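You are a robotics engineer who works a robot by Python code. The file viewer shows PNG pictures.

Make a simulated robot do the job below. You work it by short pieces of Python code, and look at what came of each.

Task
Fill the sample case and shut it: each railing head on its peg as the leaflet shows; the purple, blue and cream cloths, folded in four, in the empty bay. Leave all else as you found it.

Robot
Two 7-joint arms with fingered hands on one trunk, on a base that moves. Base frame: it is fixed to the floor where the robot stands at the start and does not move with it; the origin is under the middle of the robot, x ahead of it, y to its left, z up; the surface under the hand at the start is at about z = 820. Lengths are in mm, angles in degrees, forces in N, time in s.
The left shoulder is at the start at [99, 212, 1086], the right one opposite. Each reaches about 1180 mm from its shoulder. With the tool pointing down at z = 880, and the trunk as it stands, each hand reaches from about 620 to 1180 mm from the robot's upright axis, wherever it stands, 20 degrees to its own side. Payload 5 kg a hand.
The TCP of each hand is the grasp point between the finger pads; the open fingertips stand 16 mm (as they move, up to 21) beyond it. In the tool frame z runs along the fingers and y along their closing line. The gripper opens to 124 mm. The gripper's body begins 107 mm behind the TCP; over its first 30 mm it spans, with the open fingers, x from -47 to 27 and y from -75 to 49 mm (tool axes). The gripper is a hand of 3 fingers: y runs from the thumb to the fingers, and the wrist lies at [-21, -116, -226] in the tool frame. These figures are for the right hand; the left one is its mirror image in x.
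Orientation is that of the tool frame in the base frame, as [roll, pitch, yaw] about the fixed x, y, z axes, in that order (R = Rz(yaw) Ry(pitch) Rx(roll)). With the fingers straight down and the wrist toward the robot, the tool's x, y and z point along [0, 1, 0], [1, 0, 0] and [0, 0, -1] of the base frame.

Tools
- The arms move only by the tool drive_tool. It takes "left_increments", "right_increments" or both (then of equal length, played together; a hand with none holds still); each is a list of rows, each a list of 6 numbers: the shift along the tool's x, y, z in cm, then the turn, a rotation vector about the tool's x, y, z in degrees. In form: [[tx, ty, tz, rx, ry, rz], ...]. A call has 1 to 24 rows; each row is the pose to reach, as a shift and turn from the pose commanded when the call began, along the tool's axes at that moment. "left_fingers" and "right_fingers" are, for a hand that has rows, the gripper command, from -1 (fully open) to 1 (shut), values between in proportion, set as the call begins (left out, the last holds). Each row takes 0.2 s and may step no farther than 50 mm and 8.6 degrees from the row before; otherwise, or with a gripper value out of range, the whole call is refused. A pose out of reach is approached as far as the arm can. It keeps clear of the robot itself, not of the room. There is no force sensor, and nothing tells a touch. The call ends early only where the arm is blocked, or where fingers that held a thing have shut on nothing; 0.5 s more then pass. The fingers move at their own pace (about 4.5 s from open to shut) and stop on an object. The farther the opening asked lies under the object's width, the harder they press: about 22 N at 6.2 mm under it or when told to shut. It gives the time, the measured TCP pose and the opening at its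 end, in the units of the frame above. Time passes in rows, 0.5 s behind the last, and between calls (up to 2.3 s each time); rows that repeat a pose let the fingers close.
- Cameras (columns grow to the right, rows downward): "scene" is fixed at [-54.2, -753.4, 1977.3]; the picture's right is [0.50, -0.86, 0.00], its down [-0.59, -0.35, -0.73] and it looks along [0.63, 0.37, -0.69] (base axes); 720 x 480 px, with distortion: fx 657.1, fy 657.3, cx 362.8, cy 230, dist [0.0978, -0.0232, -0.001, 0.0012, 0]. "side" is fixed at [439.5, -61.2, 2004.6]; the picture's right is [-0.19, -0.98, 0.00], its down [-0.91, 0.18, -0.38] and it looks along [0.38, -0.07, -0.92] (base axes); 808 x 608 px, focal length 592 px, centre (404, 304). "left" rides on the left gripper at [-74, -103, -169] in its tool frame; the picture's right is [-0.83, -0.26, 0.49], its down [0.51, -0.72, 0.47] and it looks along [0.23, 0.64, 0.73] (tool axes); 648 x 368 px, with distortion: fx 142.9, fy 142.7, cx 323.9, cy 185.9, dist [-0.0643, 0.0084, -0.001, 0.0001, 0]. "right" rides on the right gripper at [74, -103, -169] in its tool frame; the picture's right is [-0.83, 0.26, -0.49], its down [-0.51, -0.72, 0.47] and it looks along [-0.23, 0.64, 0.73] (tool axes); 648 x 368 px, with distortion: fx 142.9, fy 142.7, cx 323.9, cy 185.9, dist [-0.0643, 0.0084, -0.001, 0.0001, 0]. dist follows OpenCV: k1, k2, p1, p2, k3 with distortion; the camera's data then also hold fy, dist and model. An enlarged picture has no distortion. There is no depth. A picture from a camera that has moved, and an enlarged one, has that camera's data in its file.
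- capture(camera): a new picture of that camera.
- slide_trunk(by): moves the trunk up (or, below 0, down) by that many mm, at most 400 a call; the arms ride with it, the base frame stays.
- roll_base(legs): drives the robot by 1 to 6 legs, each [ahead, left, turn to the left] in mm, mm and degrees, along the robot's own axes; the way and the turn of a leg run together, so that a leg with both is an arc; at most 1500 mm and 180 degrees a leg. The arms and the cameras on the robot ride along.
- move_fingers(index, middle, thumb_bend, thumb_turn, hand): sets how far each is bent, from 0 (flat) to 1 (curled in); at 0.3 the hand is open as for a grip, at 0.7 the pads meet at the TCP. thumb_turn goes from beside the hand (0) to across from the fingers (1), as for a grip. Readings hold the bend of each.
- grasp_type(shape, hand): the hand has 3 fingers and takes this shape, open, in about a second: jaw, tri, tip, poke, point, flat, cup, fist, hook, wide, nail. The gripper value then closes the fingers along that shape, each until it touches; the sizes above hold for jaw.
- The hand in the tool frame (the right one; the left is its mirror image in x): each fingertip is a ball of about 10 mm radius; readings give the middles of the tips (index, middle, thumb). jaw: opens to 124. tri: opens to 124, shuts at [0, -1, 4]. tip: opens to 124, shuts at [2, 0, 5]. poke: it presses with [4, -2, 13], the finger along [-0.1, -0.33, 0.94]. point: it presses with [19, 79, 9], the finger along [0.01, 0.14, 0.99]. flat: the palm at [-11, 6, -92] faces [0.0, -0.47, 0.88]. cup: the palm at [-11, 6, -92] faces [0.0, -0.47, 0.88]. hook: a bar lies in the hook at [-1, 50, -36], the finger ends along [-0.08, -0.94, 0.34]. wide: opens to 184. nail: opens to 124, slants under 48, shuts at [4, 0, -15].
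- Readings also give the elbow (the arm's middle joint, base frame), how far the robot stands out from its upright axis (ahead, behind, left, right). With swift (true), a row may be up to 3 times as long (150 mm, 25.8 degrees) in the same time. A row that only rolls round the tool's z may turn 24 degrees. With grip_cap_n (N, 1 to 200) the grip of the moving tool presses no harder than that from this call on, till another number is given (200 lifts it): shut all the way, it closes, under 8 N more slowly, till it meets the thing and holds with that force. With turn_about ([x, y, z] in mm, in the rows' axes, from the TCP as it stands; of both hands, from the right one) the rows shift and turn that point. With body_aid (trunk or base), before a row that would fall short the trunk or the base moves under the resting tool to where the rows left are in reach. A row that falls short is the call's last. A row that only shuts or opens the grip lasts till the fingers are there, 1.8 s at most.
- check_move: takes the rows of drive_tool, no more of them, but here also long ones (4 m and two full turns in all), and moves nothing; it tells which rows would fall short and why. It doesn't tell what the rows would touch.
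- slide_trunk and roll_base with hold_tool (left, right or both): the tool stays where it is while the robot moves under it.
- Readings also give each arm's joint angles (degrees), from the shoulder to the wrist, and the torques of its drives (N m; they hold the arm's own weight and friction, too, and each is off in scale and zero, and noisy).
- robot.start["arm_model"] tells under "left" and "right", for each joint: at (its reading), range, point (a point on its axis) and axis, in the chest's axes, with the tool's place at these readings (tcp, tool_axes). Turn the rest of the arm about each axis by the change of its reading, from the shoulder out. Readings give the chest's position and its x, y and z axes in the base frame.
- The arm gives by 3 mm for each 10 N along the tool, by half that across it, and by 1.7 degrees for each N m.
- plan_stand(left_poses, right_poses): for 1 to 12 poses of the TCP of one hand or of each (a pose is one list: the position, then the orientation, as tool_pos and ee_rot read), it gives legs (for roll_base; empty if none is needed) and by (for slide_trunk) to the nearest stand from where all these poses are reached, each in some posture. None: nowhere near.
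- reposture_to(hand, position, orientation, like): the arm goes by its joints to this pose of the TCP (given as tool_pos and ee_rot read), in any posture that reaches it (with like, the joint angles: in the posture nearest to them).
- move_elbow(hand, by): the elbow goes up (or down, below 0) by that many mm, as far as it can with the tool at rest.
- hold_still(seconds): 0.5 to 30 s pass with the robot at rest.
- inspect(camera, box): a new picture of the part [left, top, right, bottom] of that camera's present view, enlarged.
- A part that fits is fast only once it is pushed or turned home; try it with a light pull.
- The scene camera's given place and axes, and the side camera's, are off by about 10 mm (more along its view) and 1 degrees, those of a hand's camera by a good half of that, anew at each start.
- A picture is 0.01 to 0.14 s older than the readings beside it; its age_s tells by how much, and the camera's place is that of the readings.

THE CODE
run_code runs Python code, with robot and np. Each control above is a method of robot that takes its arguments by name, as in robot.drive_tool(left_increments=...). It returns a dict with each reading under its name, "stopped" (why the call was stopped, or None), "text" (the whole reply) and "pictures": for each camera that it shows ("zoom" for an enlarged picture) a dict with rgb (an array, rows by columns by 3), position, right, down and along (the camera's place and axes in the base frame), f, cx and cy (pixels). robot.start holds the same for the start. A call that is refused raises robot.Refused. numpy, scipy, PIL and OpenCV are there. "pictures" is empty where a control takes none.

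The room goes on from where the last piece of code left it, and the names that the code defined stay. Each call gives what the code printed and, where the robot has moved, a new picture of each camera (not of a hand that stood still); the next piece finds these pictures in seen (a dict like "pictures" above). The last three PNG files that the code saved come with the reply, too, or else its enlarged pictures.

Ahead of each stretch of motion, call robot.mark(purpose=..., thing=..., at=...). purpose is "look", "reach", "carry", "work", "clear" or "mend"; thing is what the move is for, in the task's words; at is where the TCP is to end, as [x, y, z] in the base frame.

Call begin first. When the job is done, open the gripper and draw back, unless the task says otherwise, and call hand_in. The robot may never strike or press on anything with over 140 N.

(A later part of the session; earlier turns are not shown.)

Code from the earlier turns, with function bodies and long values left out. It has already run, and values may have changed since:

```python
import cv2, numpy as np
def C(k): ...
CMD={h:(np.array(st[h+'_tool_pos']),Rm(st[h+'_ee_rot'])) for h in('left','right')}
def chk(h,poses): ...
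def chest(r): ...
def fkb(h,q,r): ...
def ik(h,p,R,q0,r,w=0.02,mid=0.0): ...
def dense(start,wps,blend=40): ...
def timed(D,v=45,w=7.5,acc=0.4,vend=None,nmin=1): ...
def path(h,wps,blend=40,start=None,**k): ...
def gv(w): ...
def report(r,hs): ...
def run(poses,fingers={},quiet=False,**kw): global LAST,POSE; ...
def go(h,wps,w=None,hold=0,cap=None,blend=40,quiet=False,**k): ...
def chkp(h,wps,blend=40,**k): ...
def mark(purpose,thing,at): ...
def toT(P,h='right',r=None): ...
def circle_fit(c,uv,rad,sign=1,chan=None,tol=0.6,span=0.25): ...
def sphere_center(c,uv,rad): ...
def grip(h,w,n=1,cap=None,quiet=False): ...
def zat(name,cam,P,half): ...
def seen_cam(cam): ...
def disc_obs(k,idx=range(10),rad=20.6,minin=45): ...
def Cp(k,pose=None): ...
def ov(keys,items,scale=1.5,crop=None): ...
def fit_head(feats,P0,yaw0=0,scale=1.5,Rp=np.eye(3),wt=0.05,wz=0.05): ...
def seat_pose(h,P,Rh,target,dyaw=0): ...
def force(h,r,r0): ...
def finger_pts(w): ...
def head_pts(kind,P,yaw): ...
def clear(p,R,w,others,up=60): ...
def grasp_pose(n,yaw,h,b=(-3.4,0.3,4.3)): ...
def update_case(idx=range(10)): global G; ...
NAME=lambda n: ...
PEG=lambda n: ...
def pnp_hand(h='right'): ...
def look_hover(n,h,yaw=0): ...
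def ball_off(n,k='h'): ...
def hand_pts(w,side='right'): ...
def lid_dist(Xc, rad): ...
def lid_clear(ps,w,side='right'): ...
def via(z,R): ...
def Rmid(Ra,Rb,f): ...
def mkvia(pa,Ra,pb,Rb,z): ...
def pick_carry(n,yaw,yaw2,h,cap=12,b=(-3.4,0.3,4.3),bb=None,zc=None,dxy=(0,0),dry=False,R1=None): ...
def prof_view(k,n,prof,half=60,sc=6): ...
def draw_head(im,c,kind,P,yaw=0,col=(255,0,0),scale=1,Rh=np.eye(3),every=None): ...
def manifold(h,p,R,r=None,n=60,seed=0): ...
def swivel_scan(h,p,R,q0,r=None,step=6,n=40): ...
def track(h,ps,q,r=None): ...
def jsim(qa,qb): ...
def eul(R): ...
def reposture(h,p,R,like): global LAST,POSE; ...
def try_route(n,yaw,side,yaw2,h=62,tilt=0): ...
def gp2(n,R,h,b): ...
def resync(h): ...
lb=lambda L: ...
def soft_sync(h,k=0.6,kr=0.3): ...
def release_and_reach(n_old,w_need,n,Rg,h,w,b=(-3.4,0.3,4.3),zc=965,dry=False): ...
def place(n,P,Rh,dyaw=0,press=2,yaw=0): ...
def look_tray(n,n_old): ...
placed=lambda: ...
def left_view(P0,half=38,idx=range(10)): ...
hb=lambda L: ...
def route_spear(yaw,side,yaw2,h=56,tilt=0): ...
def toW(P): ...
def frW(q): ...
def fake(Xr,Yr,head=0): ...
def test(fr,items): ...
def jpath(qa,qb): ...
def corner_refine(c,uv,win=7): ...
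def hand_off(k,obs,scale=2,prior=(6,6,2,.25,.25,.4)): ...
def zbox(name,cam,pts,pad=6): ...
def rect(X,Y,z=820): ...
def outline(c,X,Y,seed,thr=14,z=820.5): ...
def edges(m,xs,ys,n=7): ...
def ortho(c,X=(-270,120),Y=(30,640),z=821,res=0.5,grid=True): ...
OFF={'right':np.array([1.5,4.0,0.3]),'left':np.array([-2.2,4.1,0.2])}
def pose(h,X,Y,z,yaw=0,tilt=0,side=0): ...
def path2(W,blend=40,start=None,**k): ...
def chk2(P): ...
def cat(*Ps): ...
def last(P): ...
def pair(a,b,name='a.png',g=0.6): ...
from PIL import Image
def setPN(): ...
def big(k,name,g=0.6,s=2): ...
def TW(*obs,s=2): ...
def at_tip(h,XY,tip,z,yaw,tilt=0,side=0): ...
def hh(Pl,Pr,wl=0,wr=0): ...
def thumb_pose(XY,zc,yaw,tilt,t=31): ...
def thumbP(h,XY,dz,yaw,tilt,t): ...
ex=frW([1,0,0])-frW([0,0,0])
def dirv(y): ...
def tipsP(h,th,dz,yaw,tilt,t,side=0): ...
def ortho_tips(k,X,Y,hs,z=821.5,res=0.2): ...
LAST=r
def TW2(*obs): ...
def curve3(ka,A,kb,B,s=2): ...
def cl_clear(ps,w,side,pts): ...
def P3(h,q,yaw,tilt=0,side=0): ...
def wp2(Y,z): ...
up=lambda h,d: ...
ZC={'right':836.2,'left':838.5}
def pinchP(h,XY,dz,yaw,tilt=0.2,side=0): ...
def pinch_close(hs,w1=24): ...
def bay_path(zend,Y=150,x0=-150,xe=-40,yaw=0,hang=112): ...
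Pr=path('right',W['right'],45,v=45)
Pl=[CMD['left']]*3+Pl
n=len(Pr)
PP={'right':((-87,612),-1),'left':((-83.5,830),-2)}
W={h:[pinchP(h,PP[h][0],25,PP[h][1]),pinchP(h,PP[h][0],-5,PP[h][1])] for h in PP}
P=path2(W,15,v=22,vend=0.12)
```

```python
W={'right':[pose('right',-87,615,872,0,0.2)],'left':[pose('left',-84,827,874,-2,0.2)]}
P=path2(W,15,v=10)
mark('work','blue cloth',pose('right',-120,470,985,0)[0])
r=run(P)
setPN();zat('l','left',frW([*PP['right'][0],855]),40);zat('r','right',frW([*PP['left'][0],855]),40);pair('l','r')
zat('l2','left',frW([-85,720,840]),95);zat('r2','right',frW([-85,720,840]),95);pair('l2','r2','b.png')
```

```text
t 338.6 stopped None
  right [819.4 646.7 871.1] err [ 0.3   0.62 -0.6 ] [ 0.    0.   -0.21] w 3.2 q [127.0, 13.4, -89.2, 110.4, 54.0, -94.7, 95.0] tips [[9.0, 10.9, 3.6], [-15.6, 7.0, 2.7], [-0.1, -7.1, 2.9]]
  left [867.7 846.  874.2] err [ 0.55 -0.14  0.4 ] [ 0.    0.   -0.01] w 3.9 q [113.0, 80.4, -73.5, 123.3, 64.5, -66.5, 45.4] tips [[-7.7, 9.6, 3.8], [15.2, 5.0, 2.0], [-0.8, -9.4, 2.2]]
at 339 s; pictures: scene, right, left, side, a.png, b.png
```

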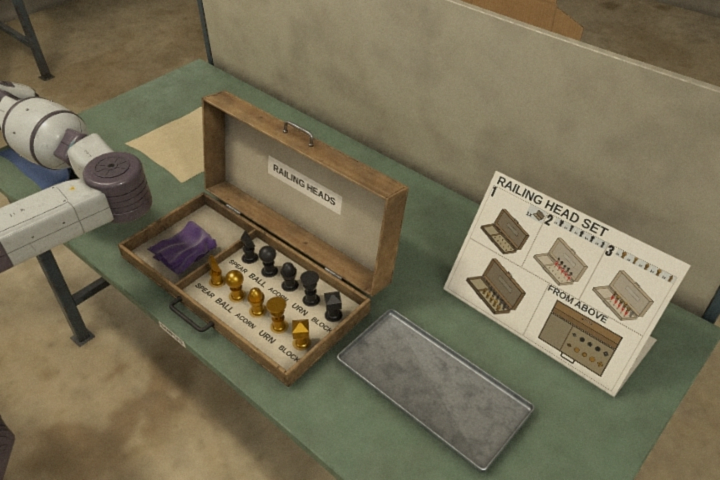

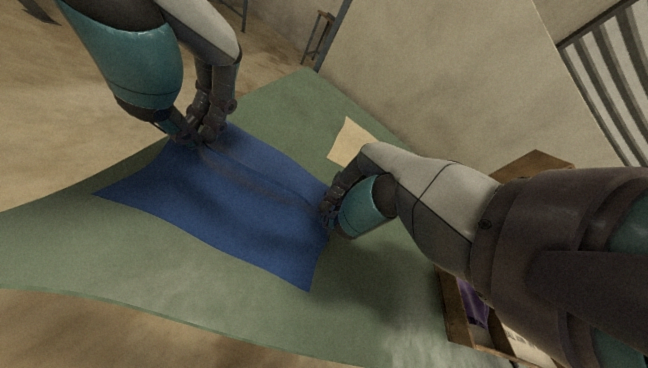

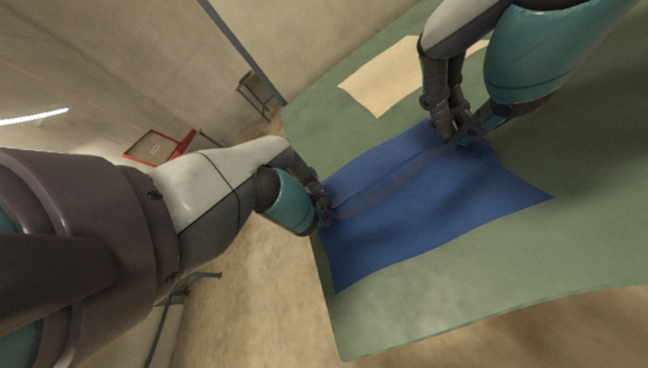

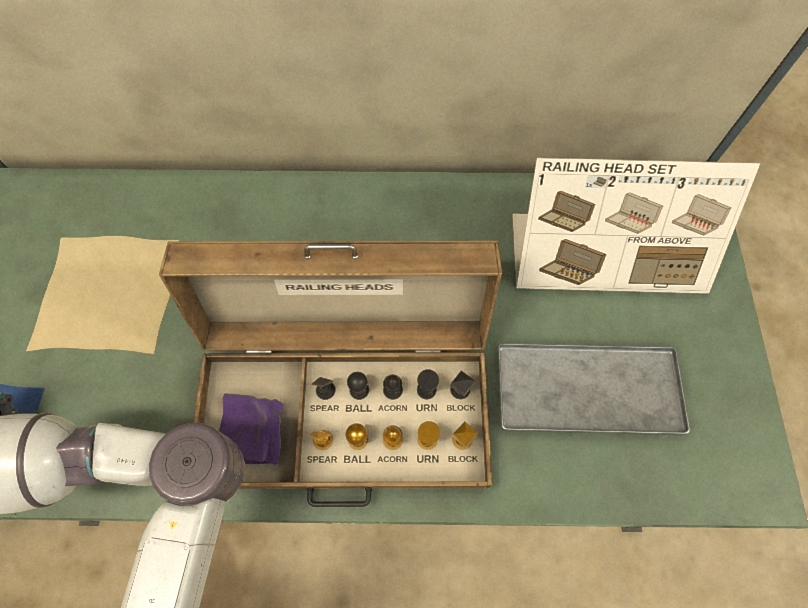

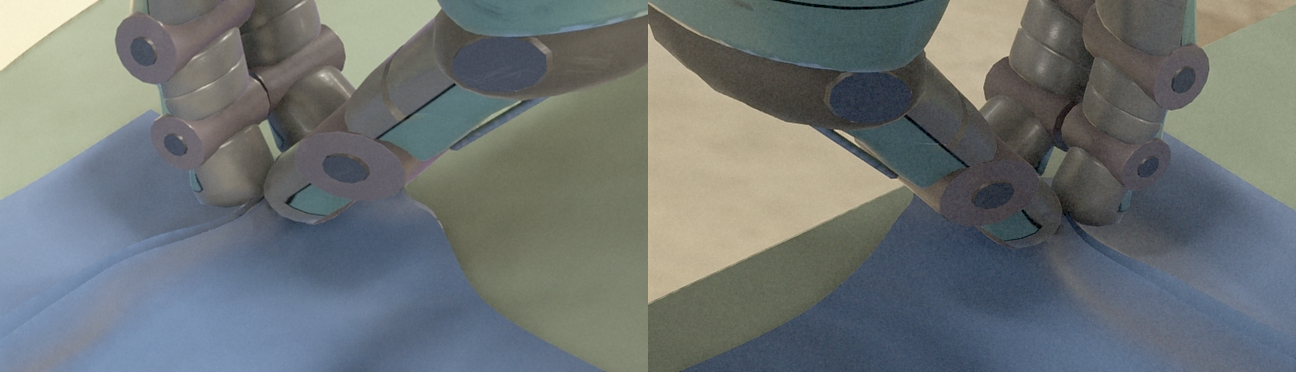

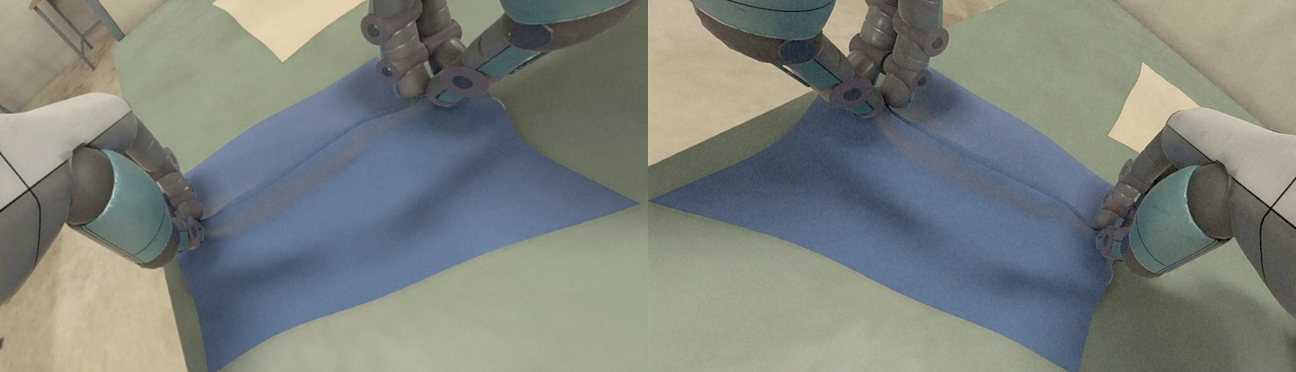

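```python
YY={'right':605,'left':816};YWH={'right':1,'left':-1}
W={h:[pose(h,-92,PP[h][0][1]+(2 if h=='right' else -5),925+(2 if h=='left' else 0),YWH[h],0),pose(h,-118,YY[h],982+(2 if h=='left' else 0),YWH[h],0)] for h in YY}
P=path2(W,25,v=17)
print([round(float(np.linalg.norm(a[0]-b[0]))) for a,b in zip(P['left'],P['right'])],min(hh(a,b)[0] for a,b in zip(P['left'],P['right'])))
if chk2(P):
    mark('work','blue cloth',W['right'][-1][0])
    r=run(P)
    setPN();zat('l','left',frW([-118,680,900]),75);zat('r','right',frW([-118,740,900]),75);pair('l','r')
    zat('l2','left',frW([-118,605,965]),36);zat('r2','right',frW([-118,816,965]),36);pair('l2','r2','b.png')
```

```text
[206, 205, 205, 205, 205, 205, 205, 205, 205] 16.4
9 rows: every row is in reach
t 340.9 stopped None
  right [786.3 643.  981.2] err [-0.35  0.42 -0.5 ] [ 0.06 -0.22 -0.21] w 3.2 q [134.2, 14.3, -82.1, 113.4, 63.7, -100.1, 93.6] tips [[9.0, 10.9, 3.6], [-15.6, 7.0, 2.7], [-0.1, -7.1, 2.9]]
  left [831.9 842.  983.8] err [ 0.22 -0.25  0.  ] [ 0.07  0.29 -0.01] w 3.9 q [123.0, 80.6, -68.7, 126.1, 74.4, -78.7, 45.2] tips [[-7.7, 9.6, 3.8], [15.2, 5.0, 2.0], [-0.8, -9.4, 2.2]]
at 342 s; pictures: scene, right, left, side, a.png, b.png
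```

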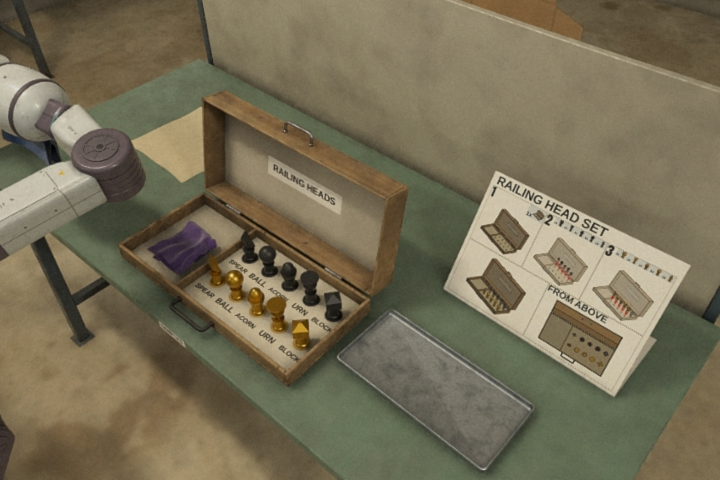

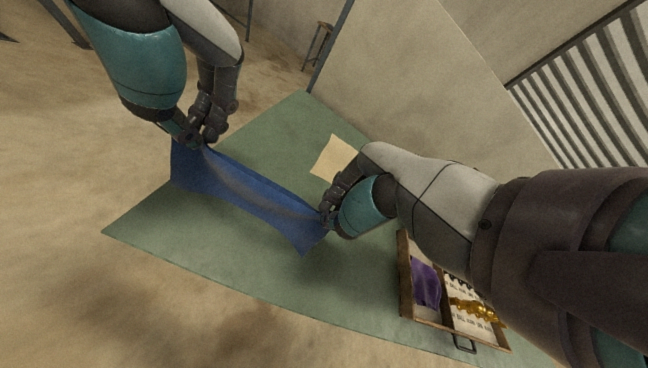

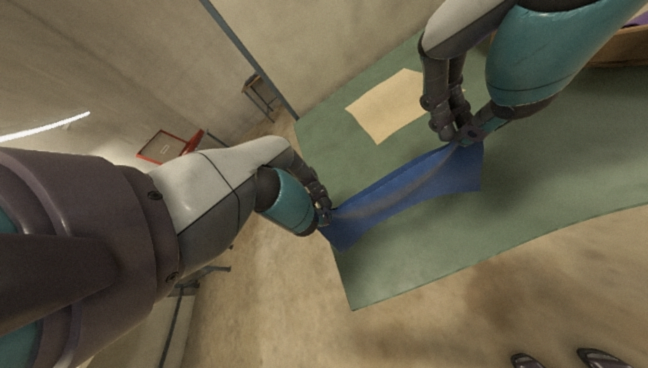

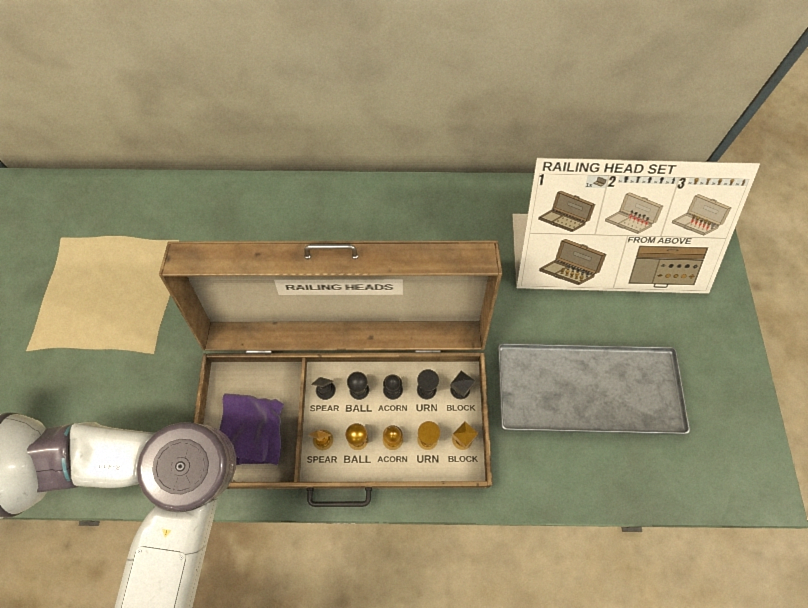

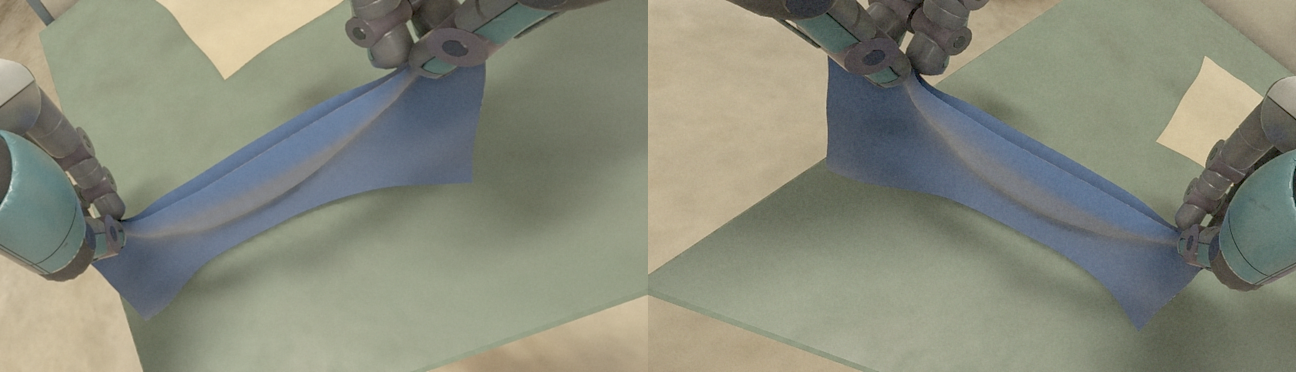

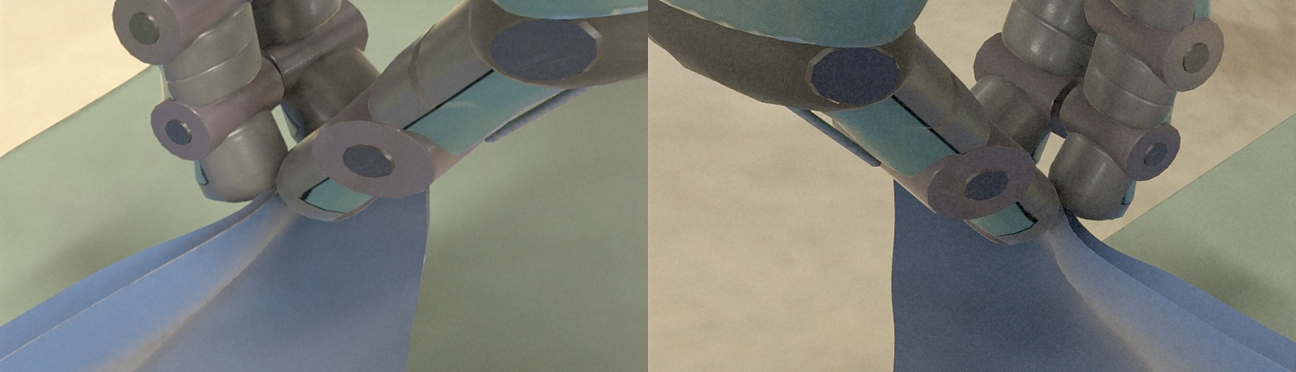

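```python
W={h:[pose(h,-104,YY[h],952+(2 if h=='left' else 0),YWH[h],0),pose(h,-18,YY[h],ZC[h]+22,YWH[h],0),pose(h,8,YY[h],ZC[h]+5,YWH[h],0)] for h in YY}
P=path2(W,20,v=20,vend=0.25)
if chk2(P):
    mark('work','blue cloth',W['right'][-1][0])
    r=run(P);print(toW(r['right_elbow']).round())
    setPN();box=rect((-150,40),(560,860));zbox('l','left',box);zbox('r','right',box);pair('l','r')
    ims=[ortho(Cp(k),(-170,60),(550,870),z=822,res=0.42)[0] for k in('l','r')]
    Image.fromarray(np.hstack(ims)).save('b.png')
```

```text
13 rows: every row is in reach
t 345.4 stopped None
  right [909.5 617.3 841.3] err [-0.54  0.25  0.4 ] [ 0.08 -0.12 -0.21] w 3.2 q [125.0, 14.1, -90.7, 98.6, 51.7, -85.3, 85.3] tips [[9.0, 10.9, 3.6], [-15.6, 7.0, 2.7], [-0.1, -7.1, 2.9]]
  left [955.9 816.5 843.2] err [ 0.83 -0.22 -0.1 ] [-0.02 -0.1  -0.01] w 3.9 q [113.4, 70.1, -76.4, 110.6, 61.5, -64.7, 44.3] tips [[-7.7, 9.6, 3.8], [15.2, 5.0, 2.0], [-0.8, -9.4, 2.2]]
[-190.  146. 1073.]
at 345 s; pictures: scene, right, left, side, a.png, b.png
```

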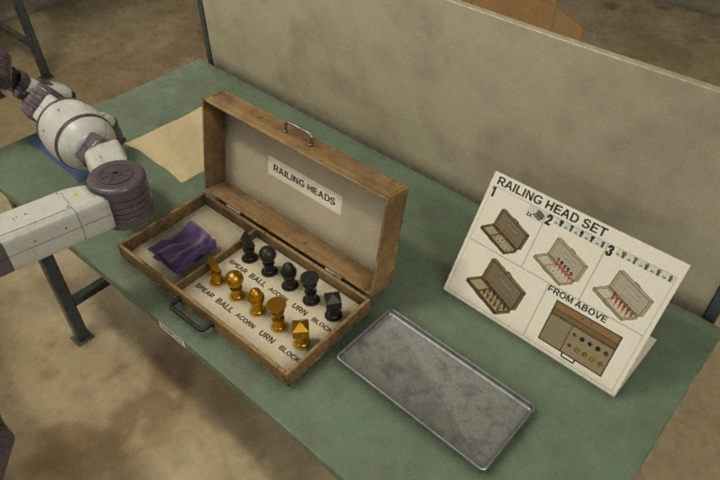

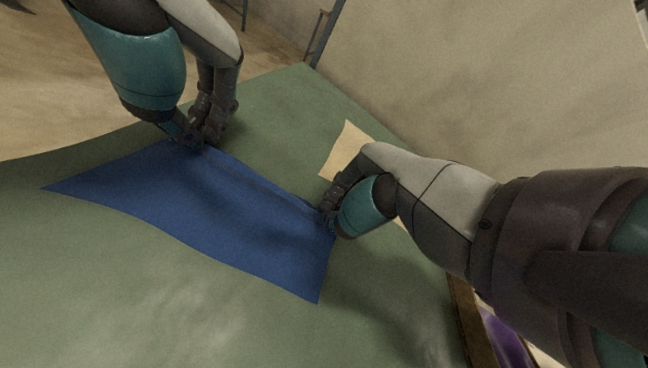

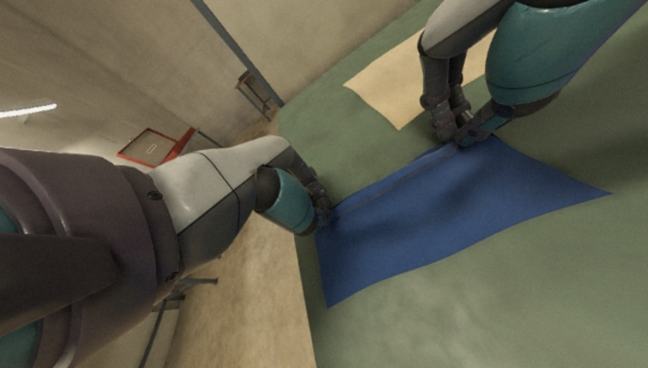

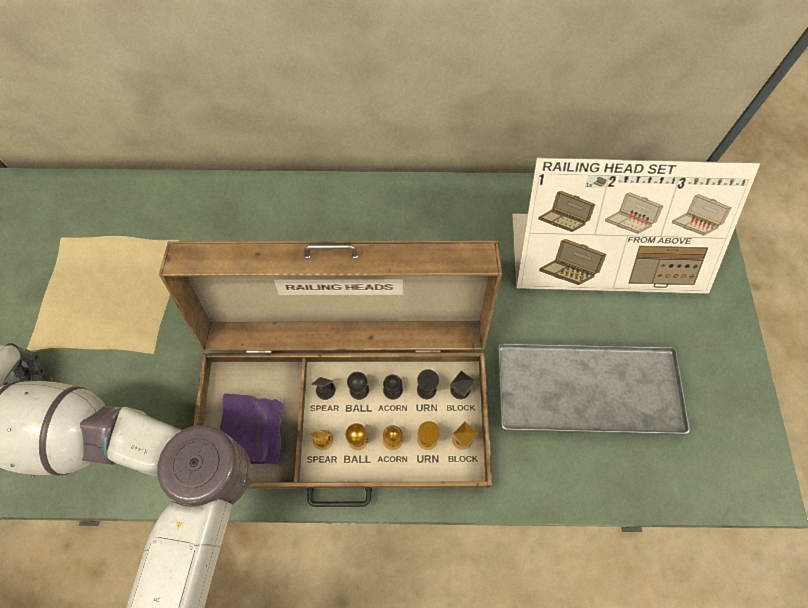

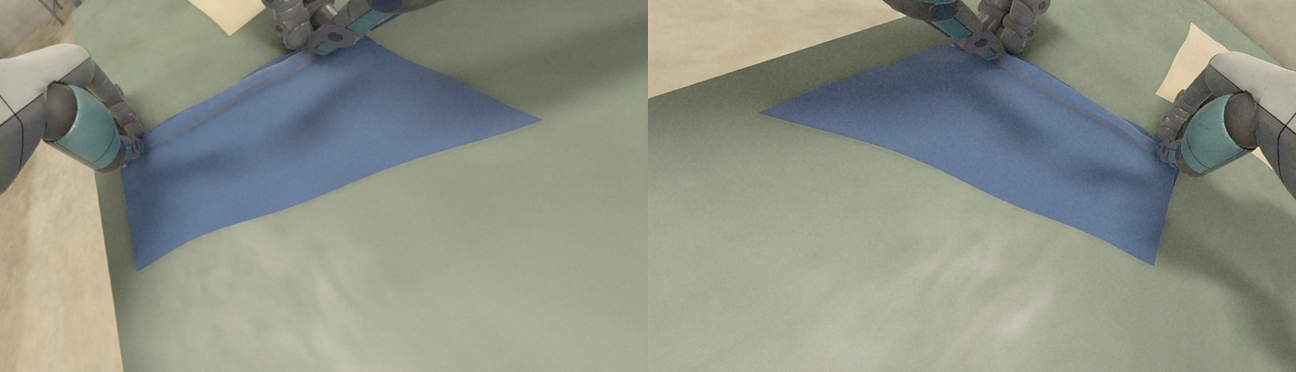

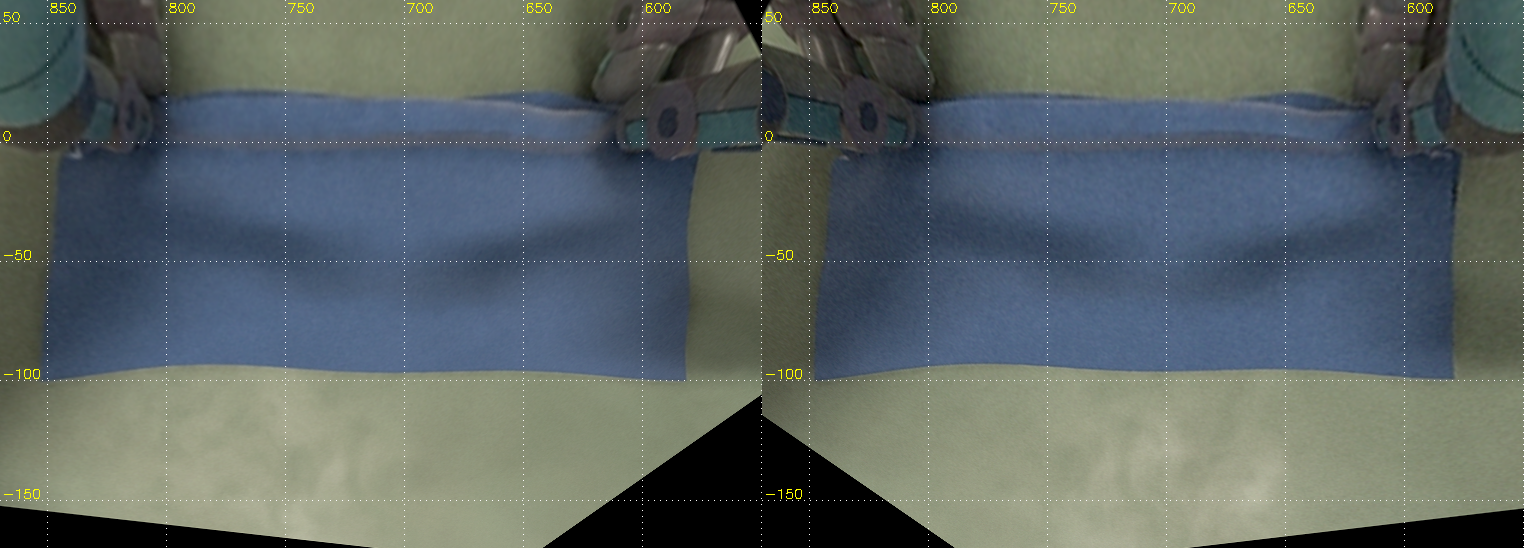

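```python
for h in ('left','right'):
    print(h,np.round(frW(CMD[h][0]),1))
print(LAST['text'][:3000] if isinstance(LAST,dict) and 'text' in LAST else type(LAST))
```

```text
left [1881.2  633.1  843.3]
right [1796.7  446.7  840.9]
t: 345.4
left_tool_pos: [955.9, 816.5, 843.2]
left_ee_rot: [179.9, 0.0, 77.3]
left_grip_width: 3.9
left_shape: jaw
left_bend: [0.7, 0.71, 0.69, 1.0]
left_fingertips: [[-7.7, 9.6, 3.8], [15.2, 5.0, 2.0], [-0.8, -9.4, 2.2]]
left_joint angles: [113.4, 70.1, -76.4, 110.6, 61.5, -64.7, 44.3]
left_joint torques: [23.14, 5.04, 20.08, 0.23, -0.66, 1.18, -0.07]
left_elbow: [547.1, 1188.2, 1049.2]
right_tool_pos: [909.5, 617.3, 841.3]
right_ee_rot: [179.9, -0.1, 79.1]
right_grip_width: 3.2
right_shape: jaw
right_bend: [0.7, 0.71, 0.7, 1.0]
right_fingertips: [[9.0, 10.9, 3.6], [-15.6, 7.0, 2.7], [-0.1, -7.1, 2.9]]
right_joint angles: [125.0, 14.1, -90.7, 98.6, 51.7, -85.3, 85.3]
right_joint torques: [44.81, -1.54, 16.35, 1.89, -1.72, 0.09, 0.23]
right_elbow: [624.0, 208.2, 1073.1]
left joints allow a turn about the tool's z of: [200.0, -130.0]
right joints allow a turn about the tool's z of: [110.0, -220.0]
trunk travel left (down, up): [-272.0, 292.0]
robot x, y, heading: [125.8, 614.5, -12.0]
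stands out: [830.0, 300.0, 730.0, 360.0]
chest position: [207.4, 596.6, 1095.8]
chest axes: [[0.7885, -0.1683, -0.5915], [0.2088, 0.978, 0.0], [0.5785, -0.1235, 0.8063]]
at 345 s; pictures: none, as the robot has not moved
```

```python
for h in ('left','right'):
    print(h,np.round(toW(CMD[h][0]),1))
print(OFF, ZC)
```

```text
left [ 10.9 808.9 843.3]
right [  7.3 604.3 840.9]
{'right': array([1.5, 4. , 0.3]), 'left': array([-2.2,  4.1,  0.2])} {'right': 836.2, 'left': 838.5}
at 345 s; pictures: none, as the robot has not moved
```

```python
ex=frW([1,0,0])-frW([0,0,0]);ey=frW([0,1,0])-frW([0,0,0])
wipe={h:(CMD[h][0]+ex*26,CMD[h][1]) for h in('left','right')}
Wn={'right':[(wipe['right'][0]+[0,0,60],wipe['right'][1]),pinchP('right',(-42,713),62,88)],
    'left':[(wipe['left'][0]+[0,0,60],wipe['left'][1]),pose('left',50,935,940,0,0)]}
Pn=path2(Wn,30,start=wipe)
print(len(Pn['right']))
print([hh(a,b,22,46)[0] for a,b in zip(Pn['left'],Pn['right'])])
print(hh(Pn['left'][-1],pinchP('right',(-42,713),-4,88),22,46),hh(Pn['left'][-1],pinchP('right',(-42,713),170,88),22,46))
full={h:[wipe[h]]+Pn[h] for h in Pn}
full['right']+= [pinchP('right',(-42,713),-4,88),pinchP('right',(-42,713),170,88)]
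chk2(full)
```

```text
15
[16.9, 25.1, 33.4, 39.7, 50.0, 69.3, 93.9, 102.4, 108.5, 113.4, 116.1, 117.9, 118.7, 119.9, 121.1]
(165.1, array([ -0., -22.,   3.,  10.]), array([-18.,  47., -60.,  12.])) (71.5, array([ -74., -103., -169.,   22.]), array([ 10.,  42., -80.,  12.]))
18 rows: every row is in reach
at 345 s; pictures: scene, side
```

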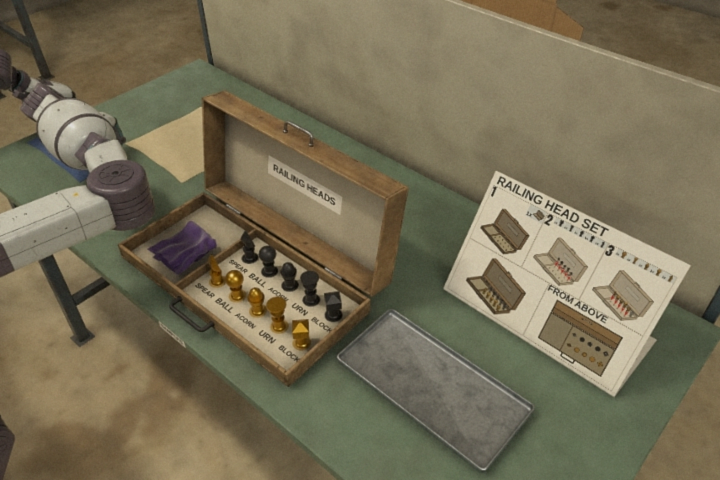

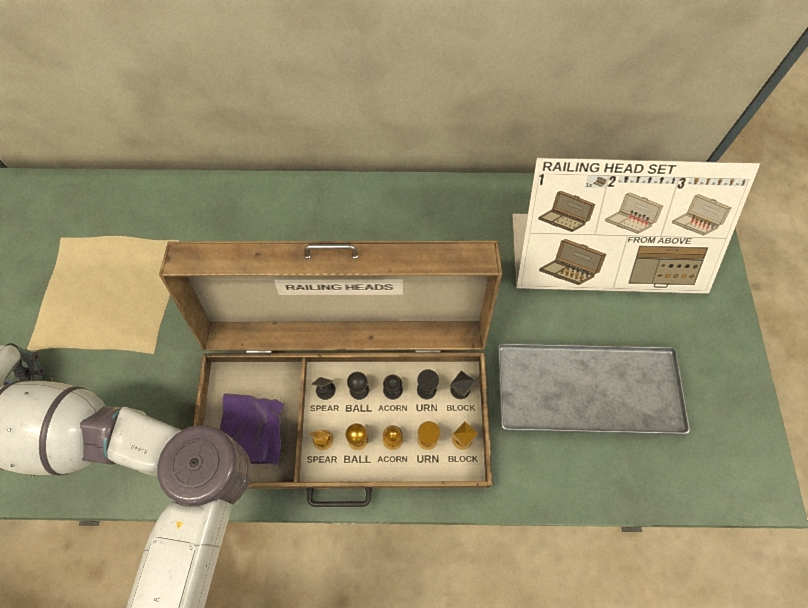

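```python
mark('clear','blue cloth',wipe['right'][0])
run({h:path(h,[wipe[h]],v=7) for h in wipe},{h:gv(22) for h in wipe})
mark('reach','blue cloth',Wn['right'][-1][0])
run(Pn,{'right':gv(46),'left':gv(42)})
setPN()
zbox('r','right',rect((-130,50),(560,880)))
zbox('l','left',rect((-130,50),(560,880)))
a=ortho(Cp('r'),(-150,80),(540,900),z=823,res=0.45)[0]
Image.fromarray(a).save('a.png');big('r','b.png',s=1)
```

```text
t 346.9 stopped None
  left [980.7 810.9 843.5] err [ 0.17 -0.55  0.2 ] [-0.02 -0.1  -0.01] w 22.8 q [113.4, 67.5, -75.9, 106.7, 61.8, -64.7, 42.6] tips [[-8.5, 21.2, 4.8], [16.4, 21.0, 4.2], [-0.1, -20.9, 3.2]]
  right [934.7 612.9 841.3] err [-0.8   1.12  0.4 ] [ 0.08 -0.12 -0.21] w 21.3 q [124.7, 13.4, -90.2, 94.7, 51.7, -83.6, 82.4] tips [[9.4, 20.2, 4.3], [-15.6, 20.5, 4.9], [-0.3, -22.1, 4.1]]
t 350.3 stopped None
  right [878.4 730.9 897.6] err [-0.51  0.57 -0.6 ] [-0.09 -0.39 -0.01] w 42.4 q [122.1, 9.6, -79.6, 84.9, 93.9, -63.1, -15.4] tips [[8.7, 31.9, 4.8], [-16.4, 31.6, 5.3], [0.3, -33.1, 3.9]]
  left [1021.4  924.7  939.3] err [ 1.03 -0.03 -0.5 ] [-0.2   0.04 -0.01] w 41.3 q [120.2, 71.4, -72.5, 95.6, 73.9, -68.0, 25.6] tips [[-8.9, 30.3, 5.0], [16.3, 29.7, 4.9], [0.1, -32.4, 3.2]]
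at 350 s; pictures: scene, right, left, side, a.png, b.png
```

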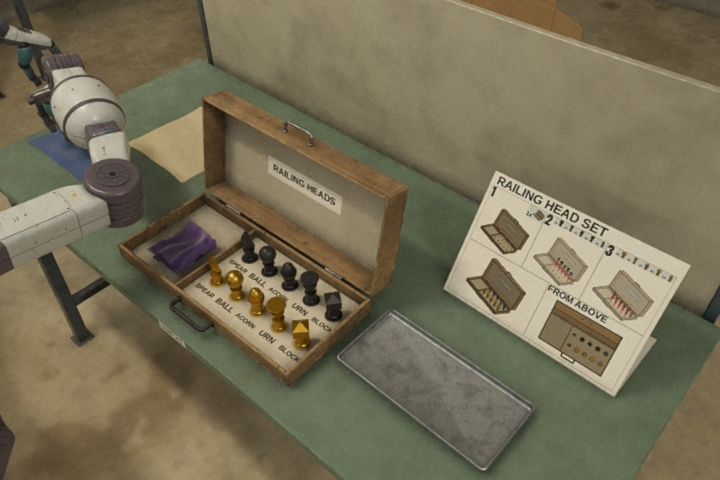

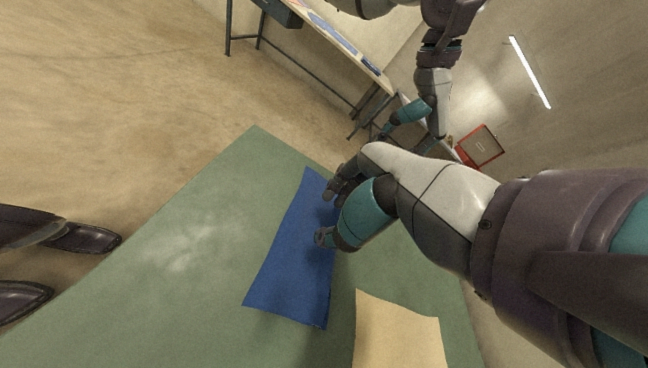

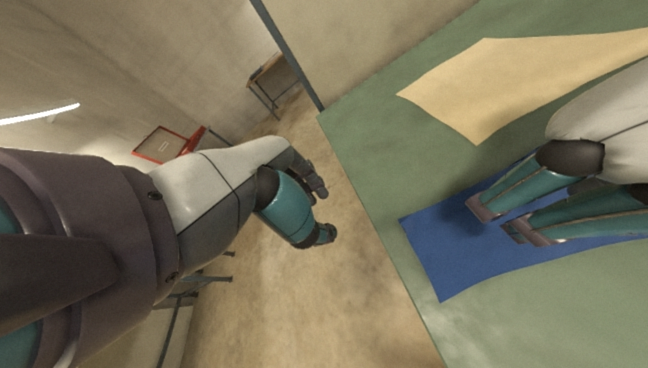

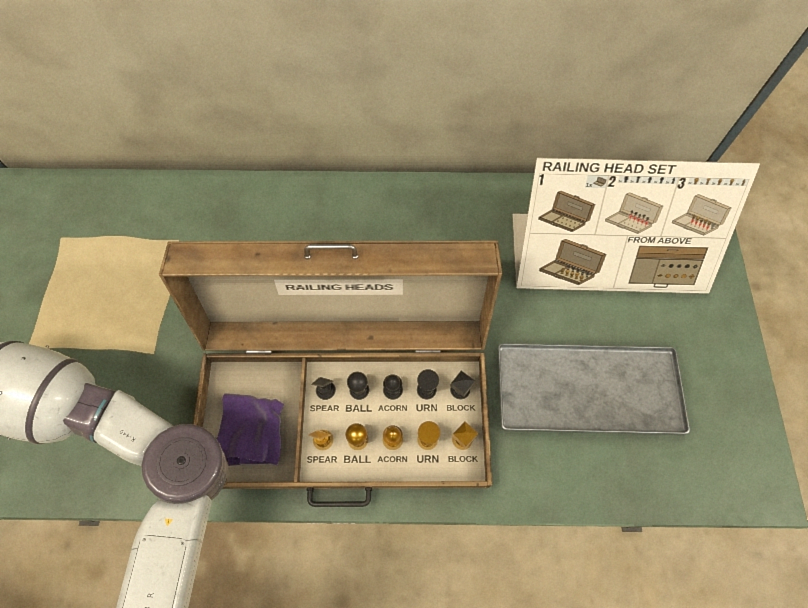

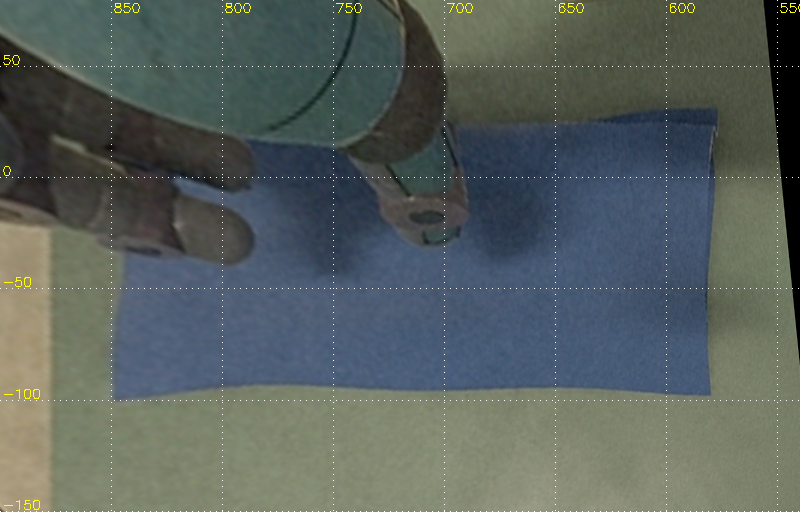

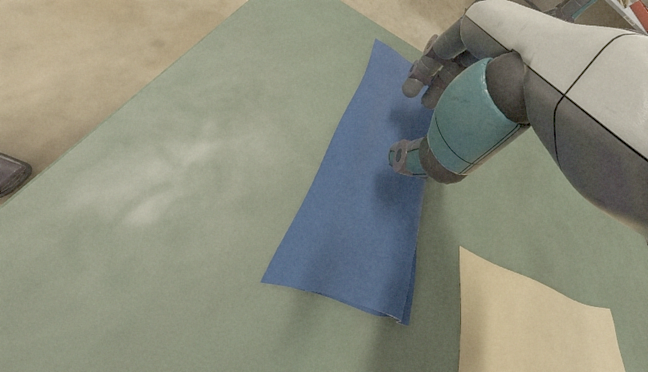

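```python
a=ortho(Cp('l'),(-150,80),(540,900),z=823,res=0.45)[0]
Image.fromarray(a).save('a.png')
zbox('r2','right',rect((-110,40),(565,620)))
zbox('l2','left',rect((-110,40),(800,870)))
pair('r2','l2','b.png')
```

```text
at 350 s; pictures: a.png, b.png
```

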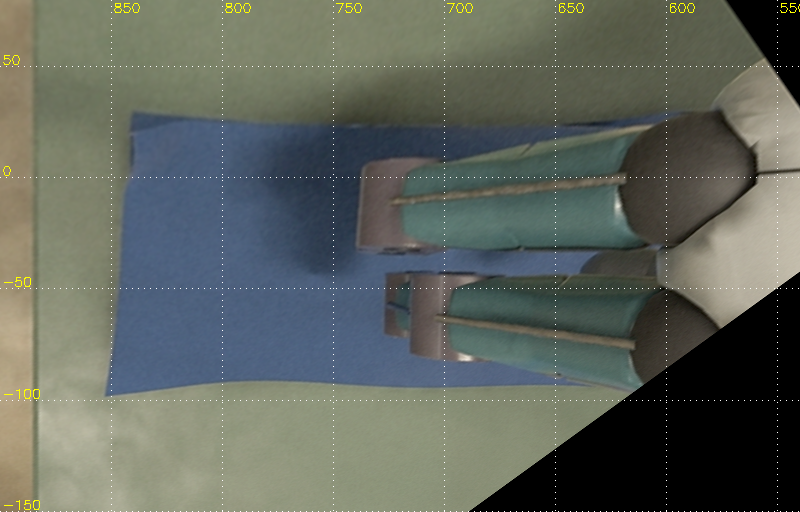

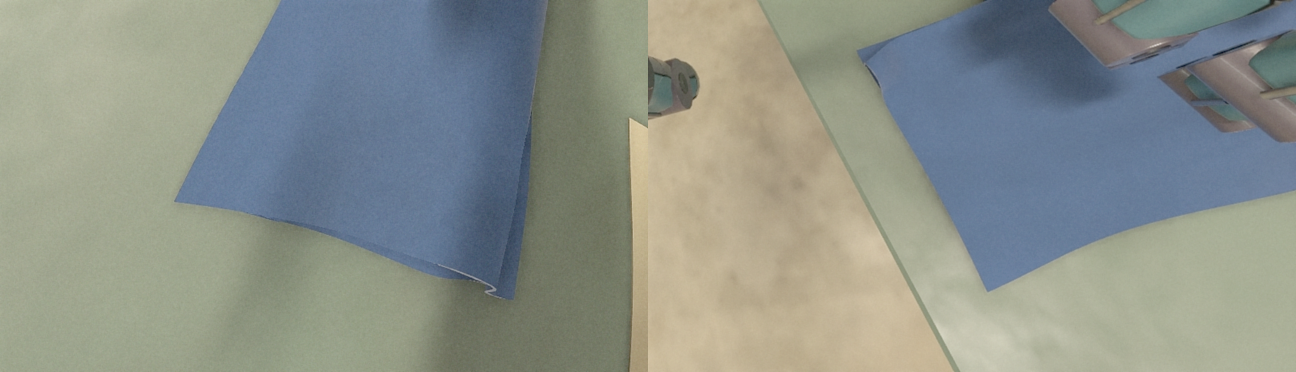

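```python
h='right';T=pinchP(h,(-35,713.5),-4.2,90)
mark('reach','blue cloth',T[0])
ps=path(h,[(T[0]+[0,0,14],T[1]),T],10,v=18,vend=0.25)
run({h:ps+[T]},{h:gv(46)})
mark('work','blue cloth',T[0])
r=pinch_close([h],20)
setPN();zat('r','right',T[0],60);zat('l','left',T[0],45);pair('r','l','a.png')
```

```text
t 352.2 stopped None
  right [885.2 730.3 837.1] err [-0.64  1.02  5.1 ] [-0.06 -0.29 -0.01] w 45.2 q [117.9, 9.1, -81.2, 82.6, 92.8, -60.9, -20.5] tips [[8.7, 31.9, 4.8], [-16.4, 31.6, 5.3], [0.7, -34.1, 4.1]]
t 354.1 stopped None
  right [885.4 730.5 835.5] err [-0.44  1.22  3.5 ] [ 0.14 -0.33 -0.01] w 15.9 q [117.7, 9.2, -81.2, 82.7, 92.7, -60.7, -20.6] tips [[8.3, 13.3, 2.6], [-16.1, 14.8, 3.4], [1.5, -12.1, 1.3]]
t 355.4 stopped None
  right [885.3 730.2 835.9] err [-0.54  0.92  2.9 ] [ 0.14 -0.33 -0.01] w 8.5 q [117.7, 9.2, -81.2, 82.7, 92.8, -60.8, -20.6] tips [[7.0, 11.8, 3.4], [-15.1, 11.5, 3.6], [1.2, -9.3, 2.6]]
at 355 s; pictures: scene, right, side, a.png
```

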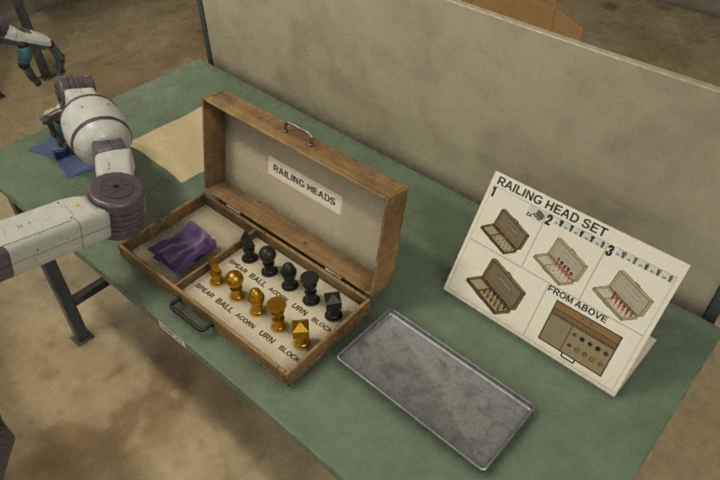

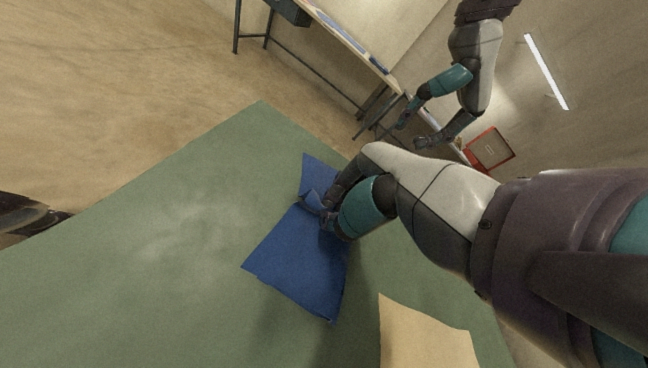

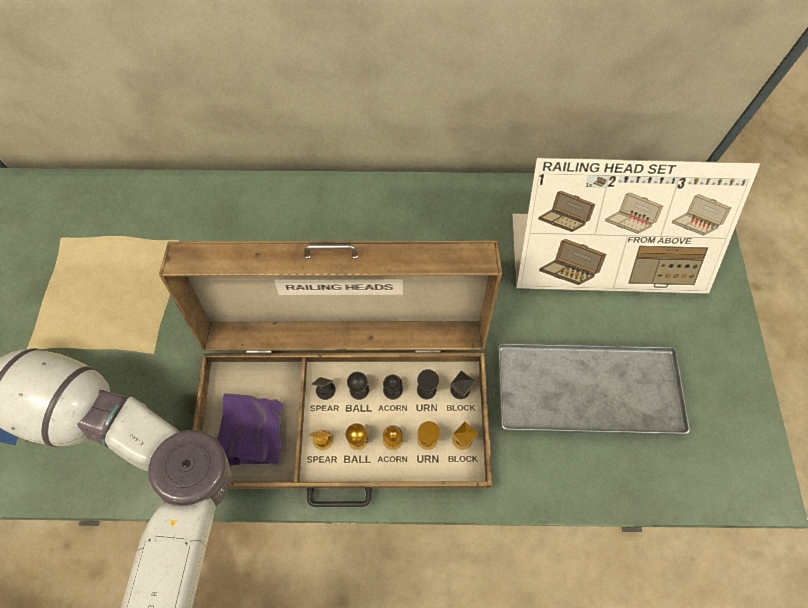

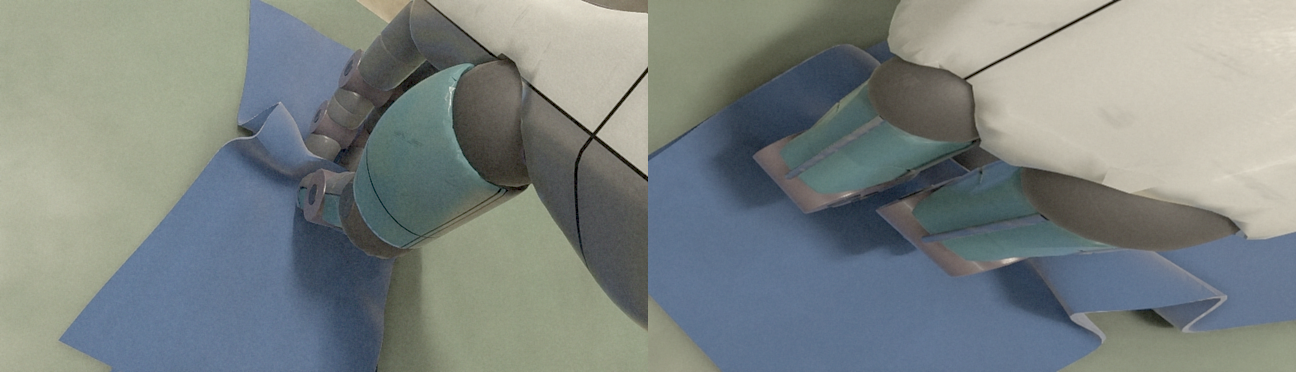

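```python
T=pose(h,-38,708,1005,88,0)
mark('work','blue cloth',T[0])
ps=path(h,[up(h,40),T],20,v=18)
r=run({h:ps+[T]})
setPN();zat('r','right',T[0]-[0,0,70],80);zat('l','left',T[0]-[0,0,70],110);pair('r','l','a.png')
zat('s','scene',T[0]-[0,0,70],70);big('s','b.png',s=1)
```

```text
t 358.1 stopped None
  right [ 880.9  725.5 1004.7] err [-0.91  0.88  0.  ] [-0.1   0.02 -0.01] w 7.9 q [128.5, 8.3, -74.7, 81.4, 99.3, -70.0, -15.4] tips [[7.1, 10.8, 4.2], [-15.1, 11.5, 3.6], [1.2, -9.3, 2.6]]
at 359 s; pictures: scene, right, side, a.png, b.png
```

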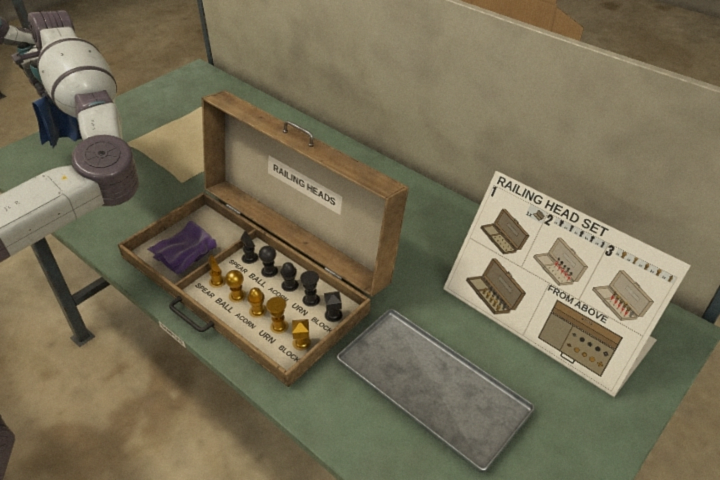

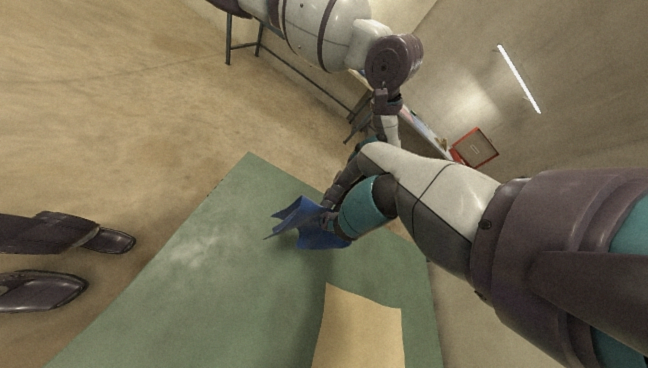

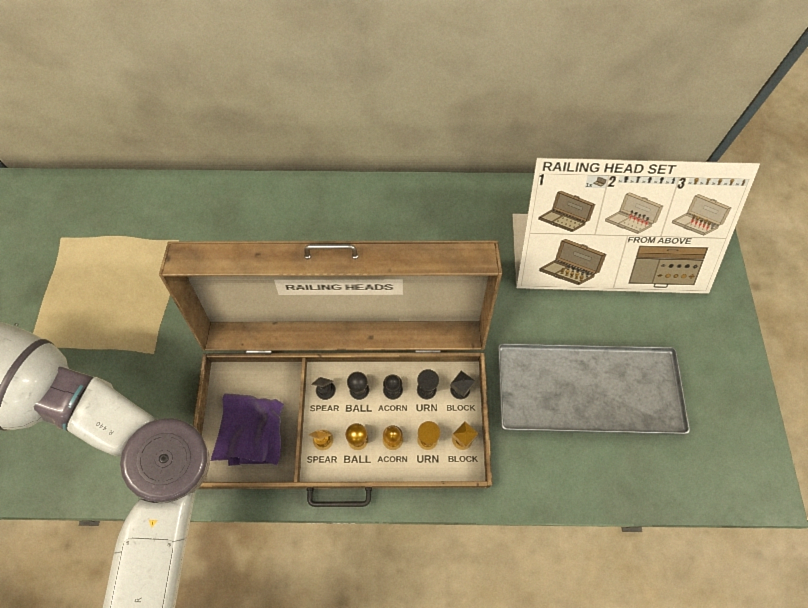

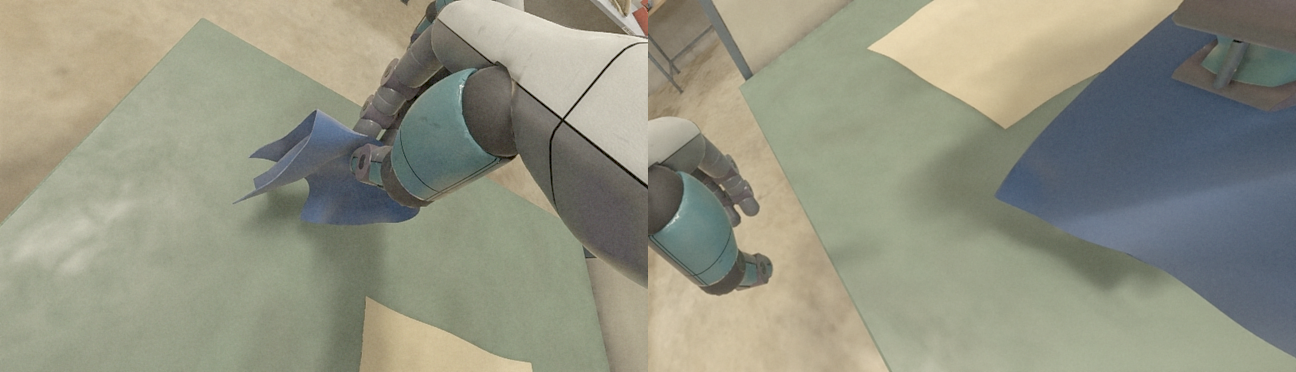

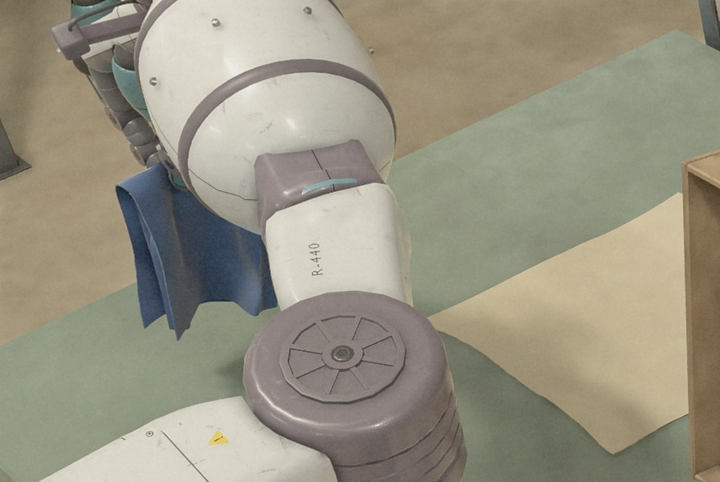

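```python
wps=bay_path(864,Y=152,x0=-140,xe=-28)
pA=path(h,wps[:2],45,v=38);pB=path(h,wps[2:],18,start=wps[1],v=20,vend=0.25)
wp=(wps[-1][0]+ex*27,wps[-1][1])
print(len(pA),len(pB),lid_clear(pA+pB+[wp,(wp[0]+[0,0,70],wp[1])],22))
chk2({h:pA+pB+[wp]})
zbox('s','side',rect((-190,70),(50,255),840));zbox('c','scene',rect((-190,70),(50,255),840))
big('s','a.png',s=1);big('c','b.png',s=1)
```

```text
19 13 21.6
33 rows: every row is in reach
at 360 s; pictures: scene, side, a.png, b.png
```

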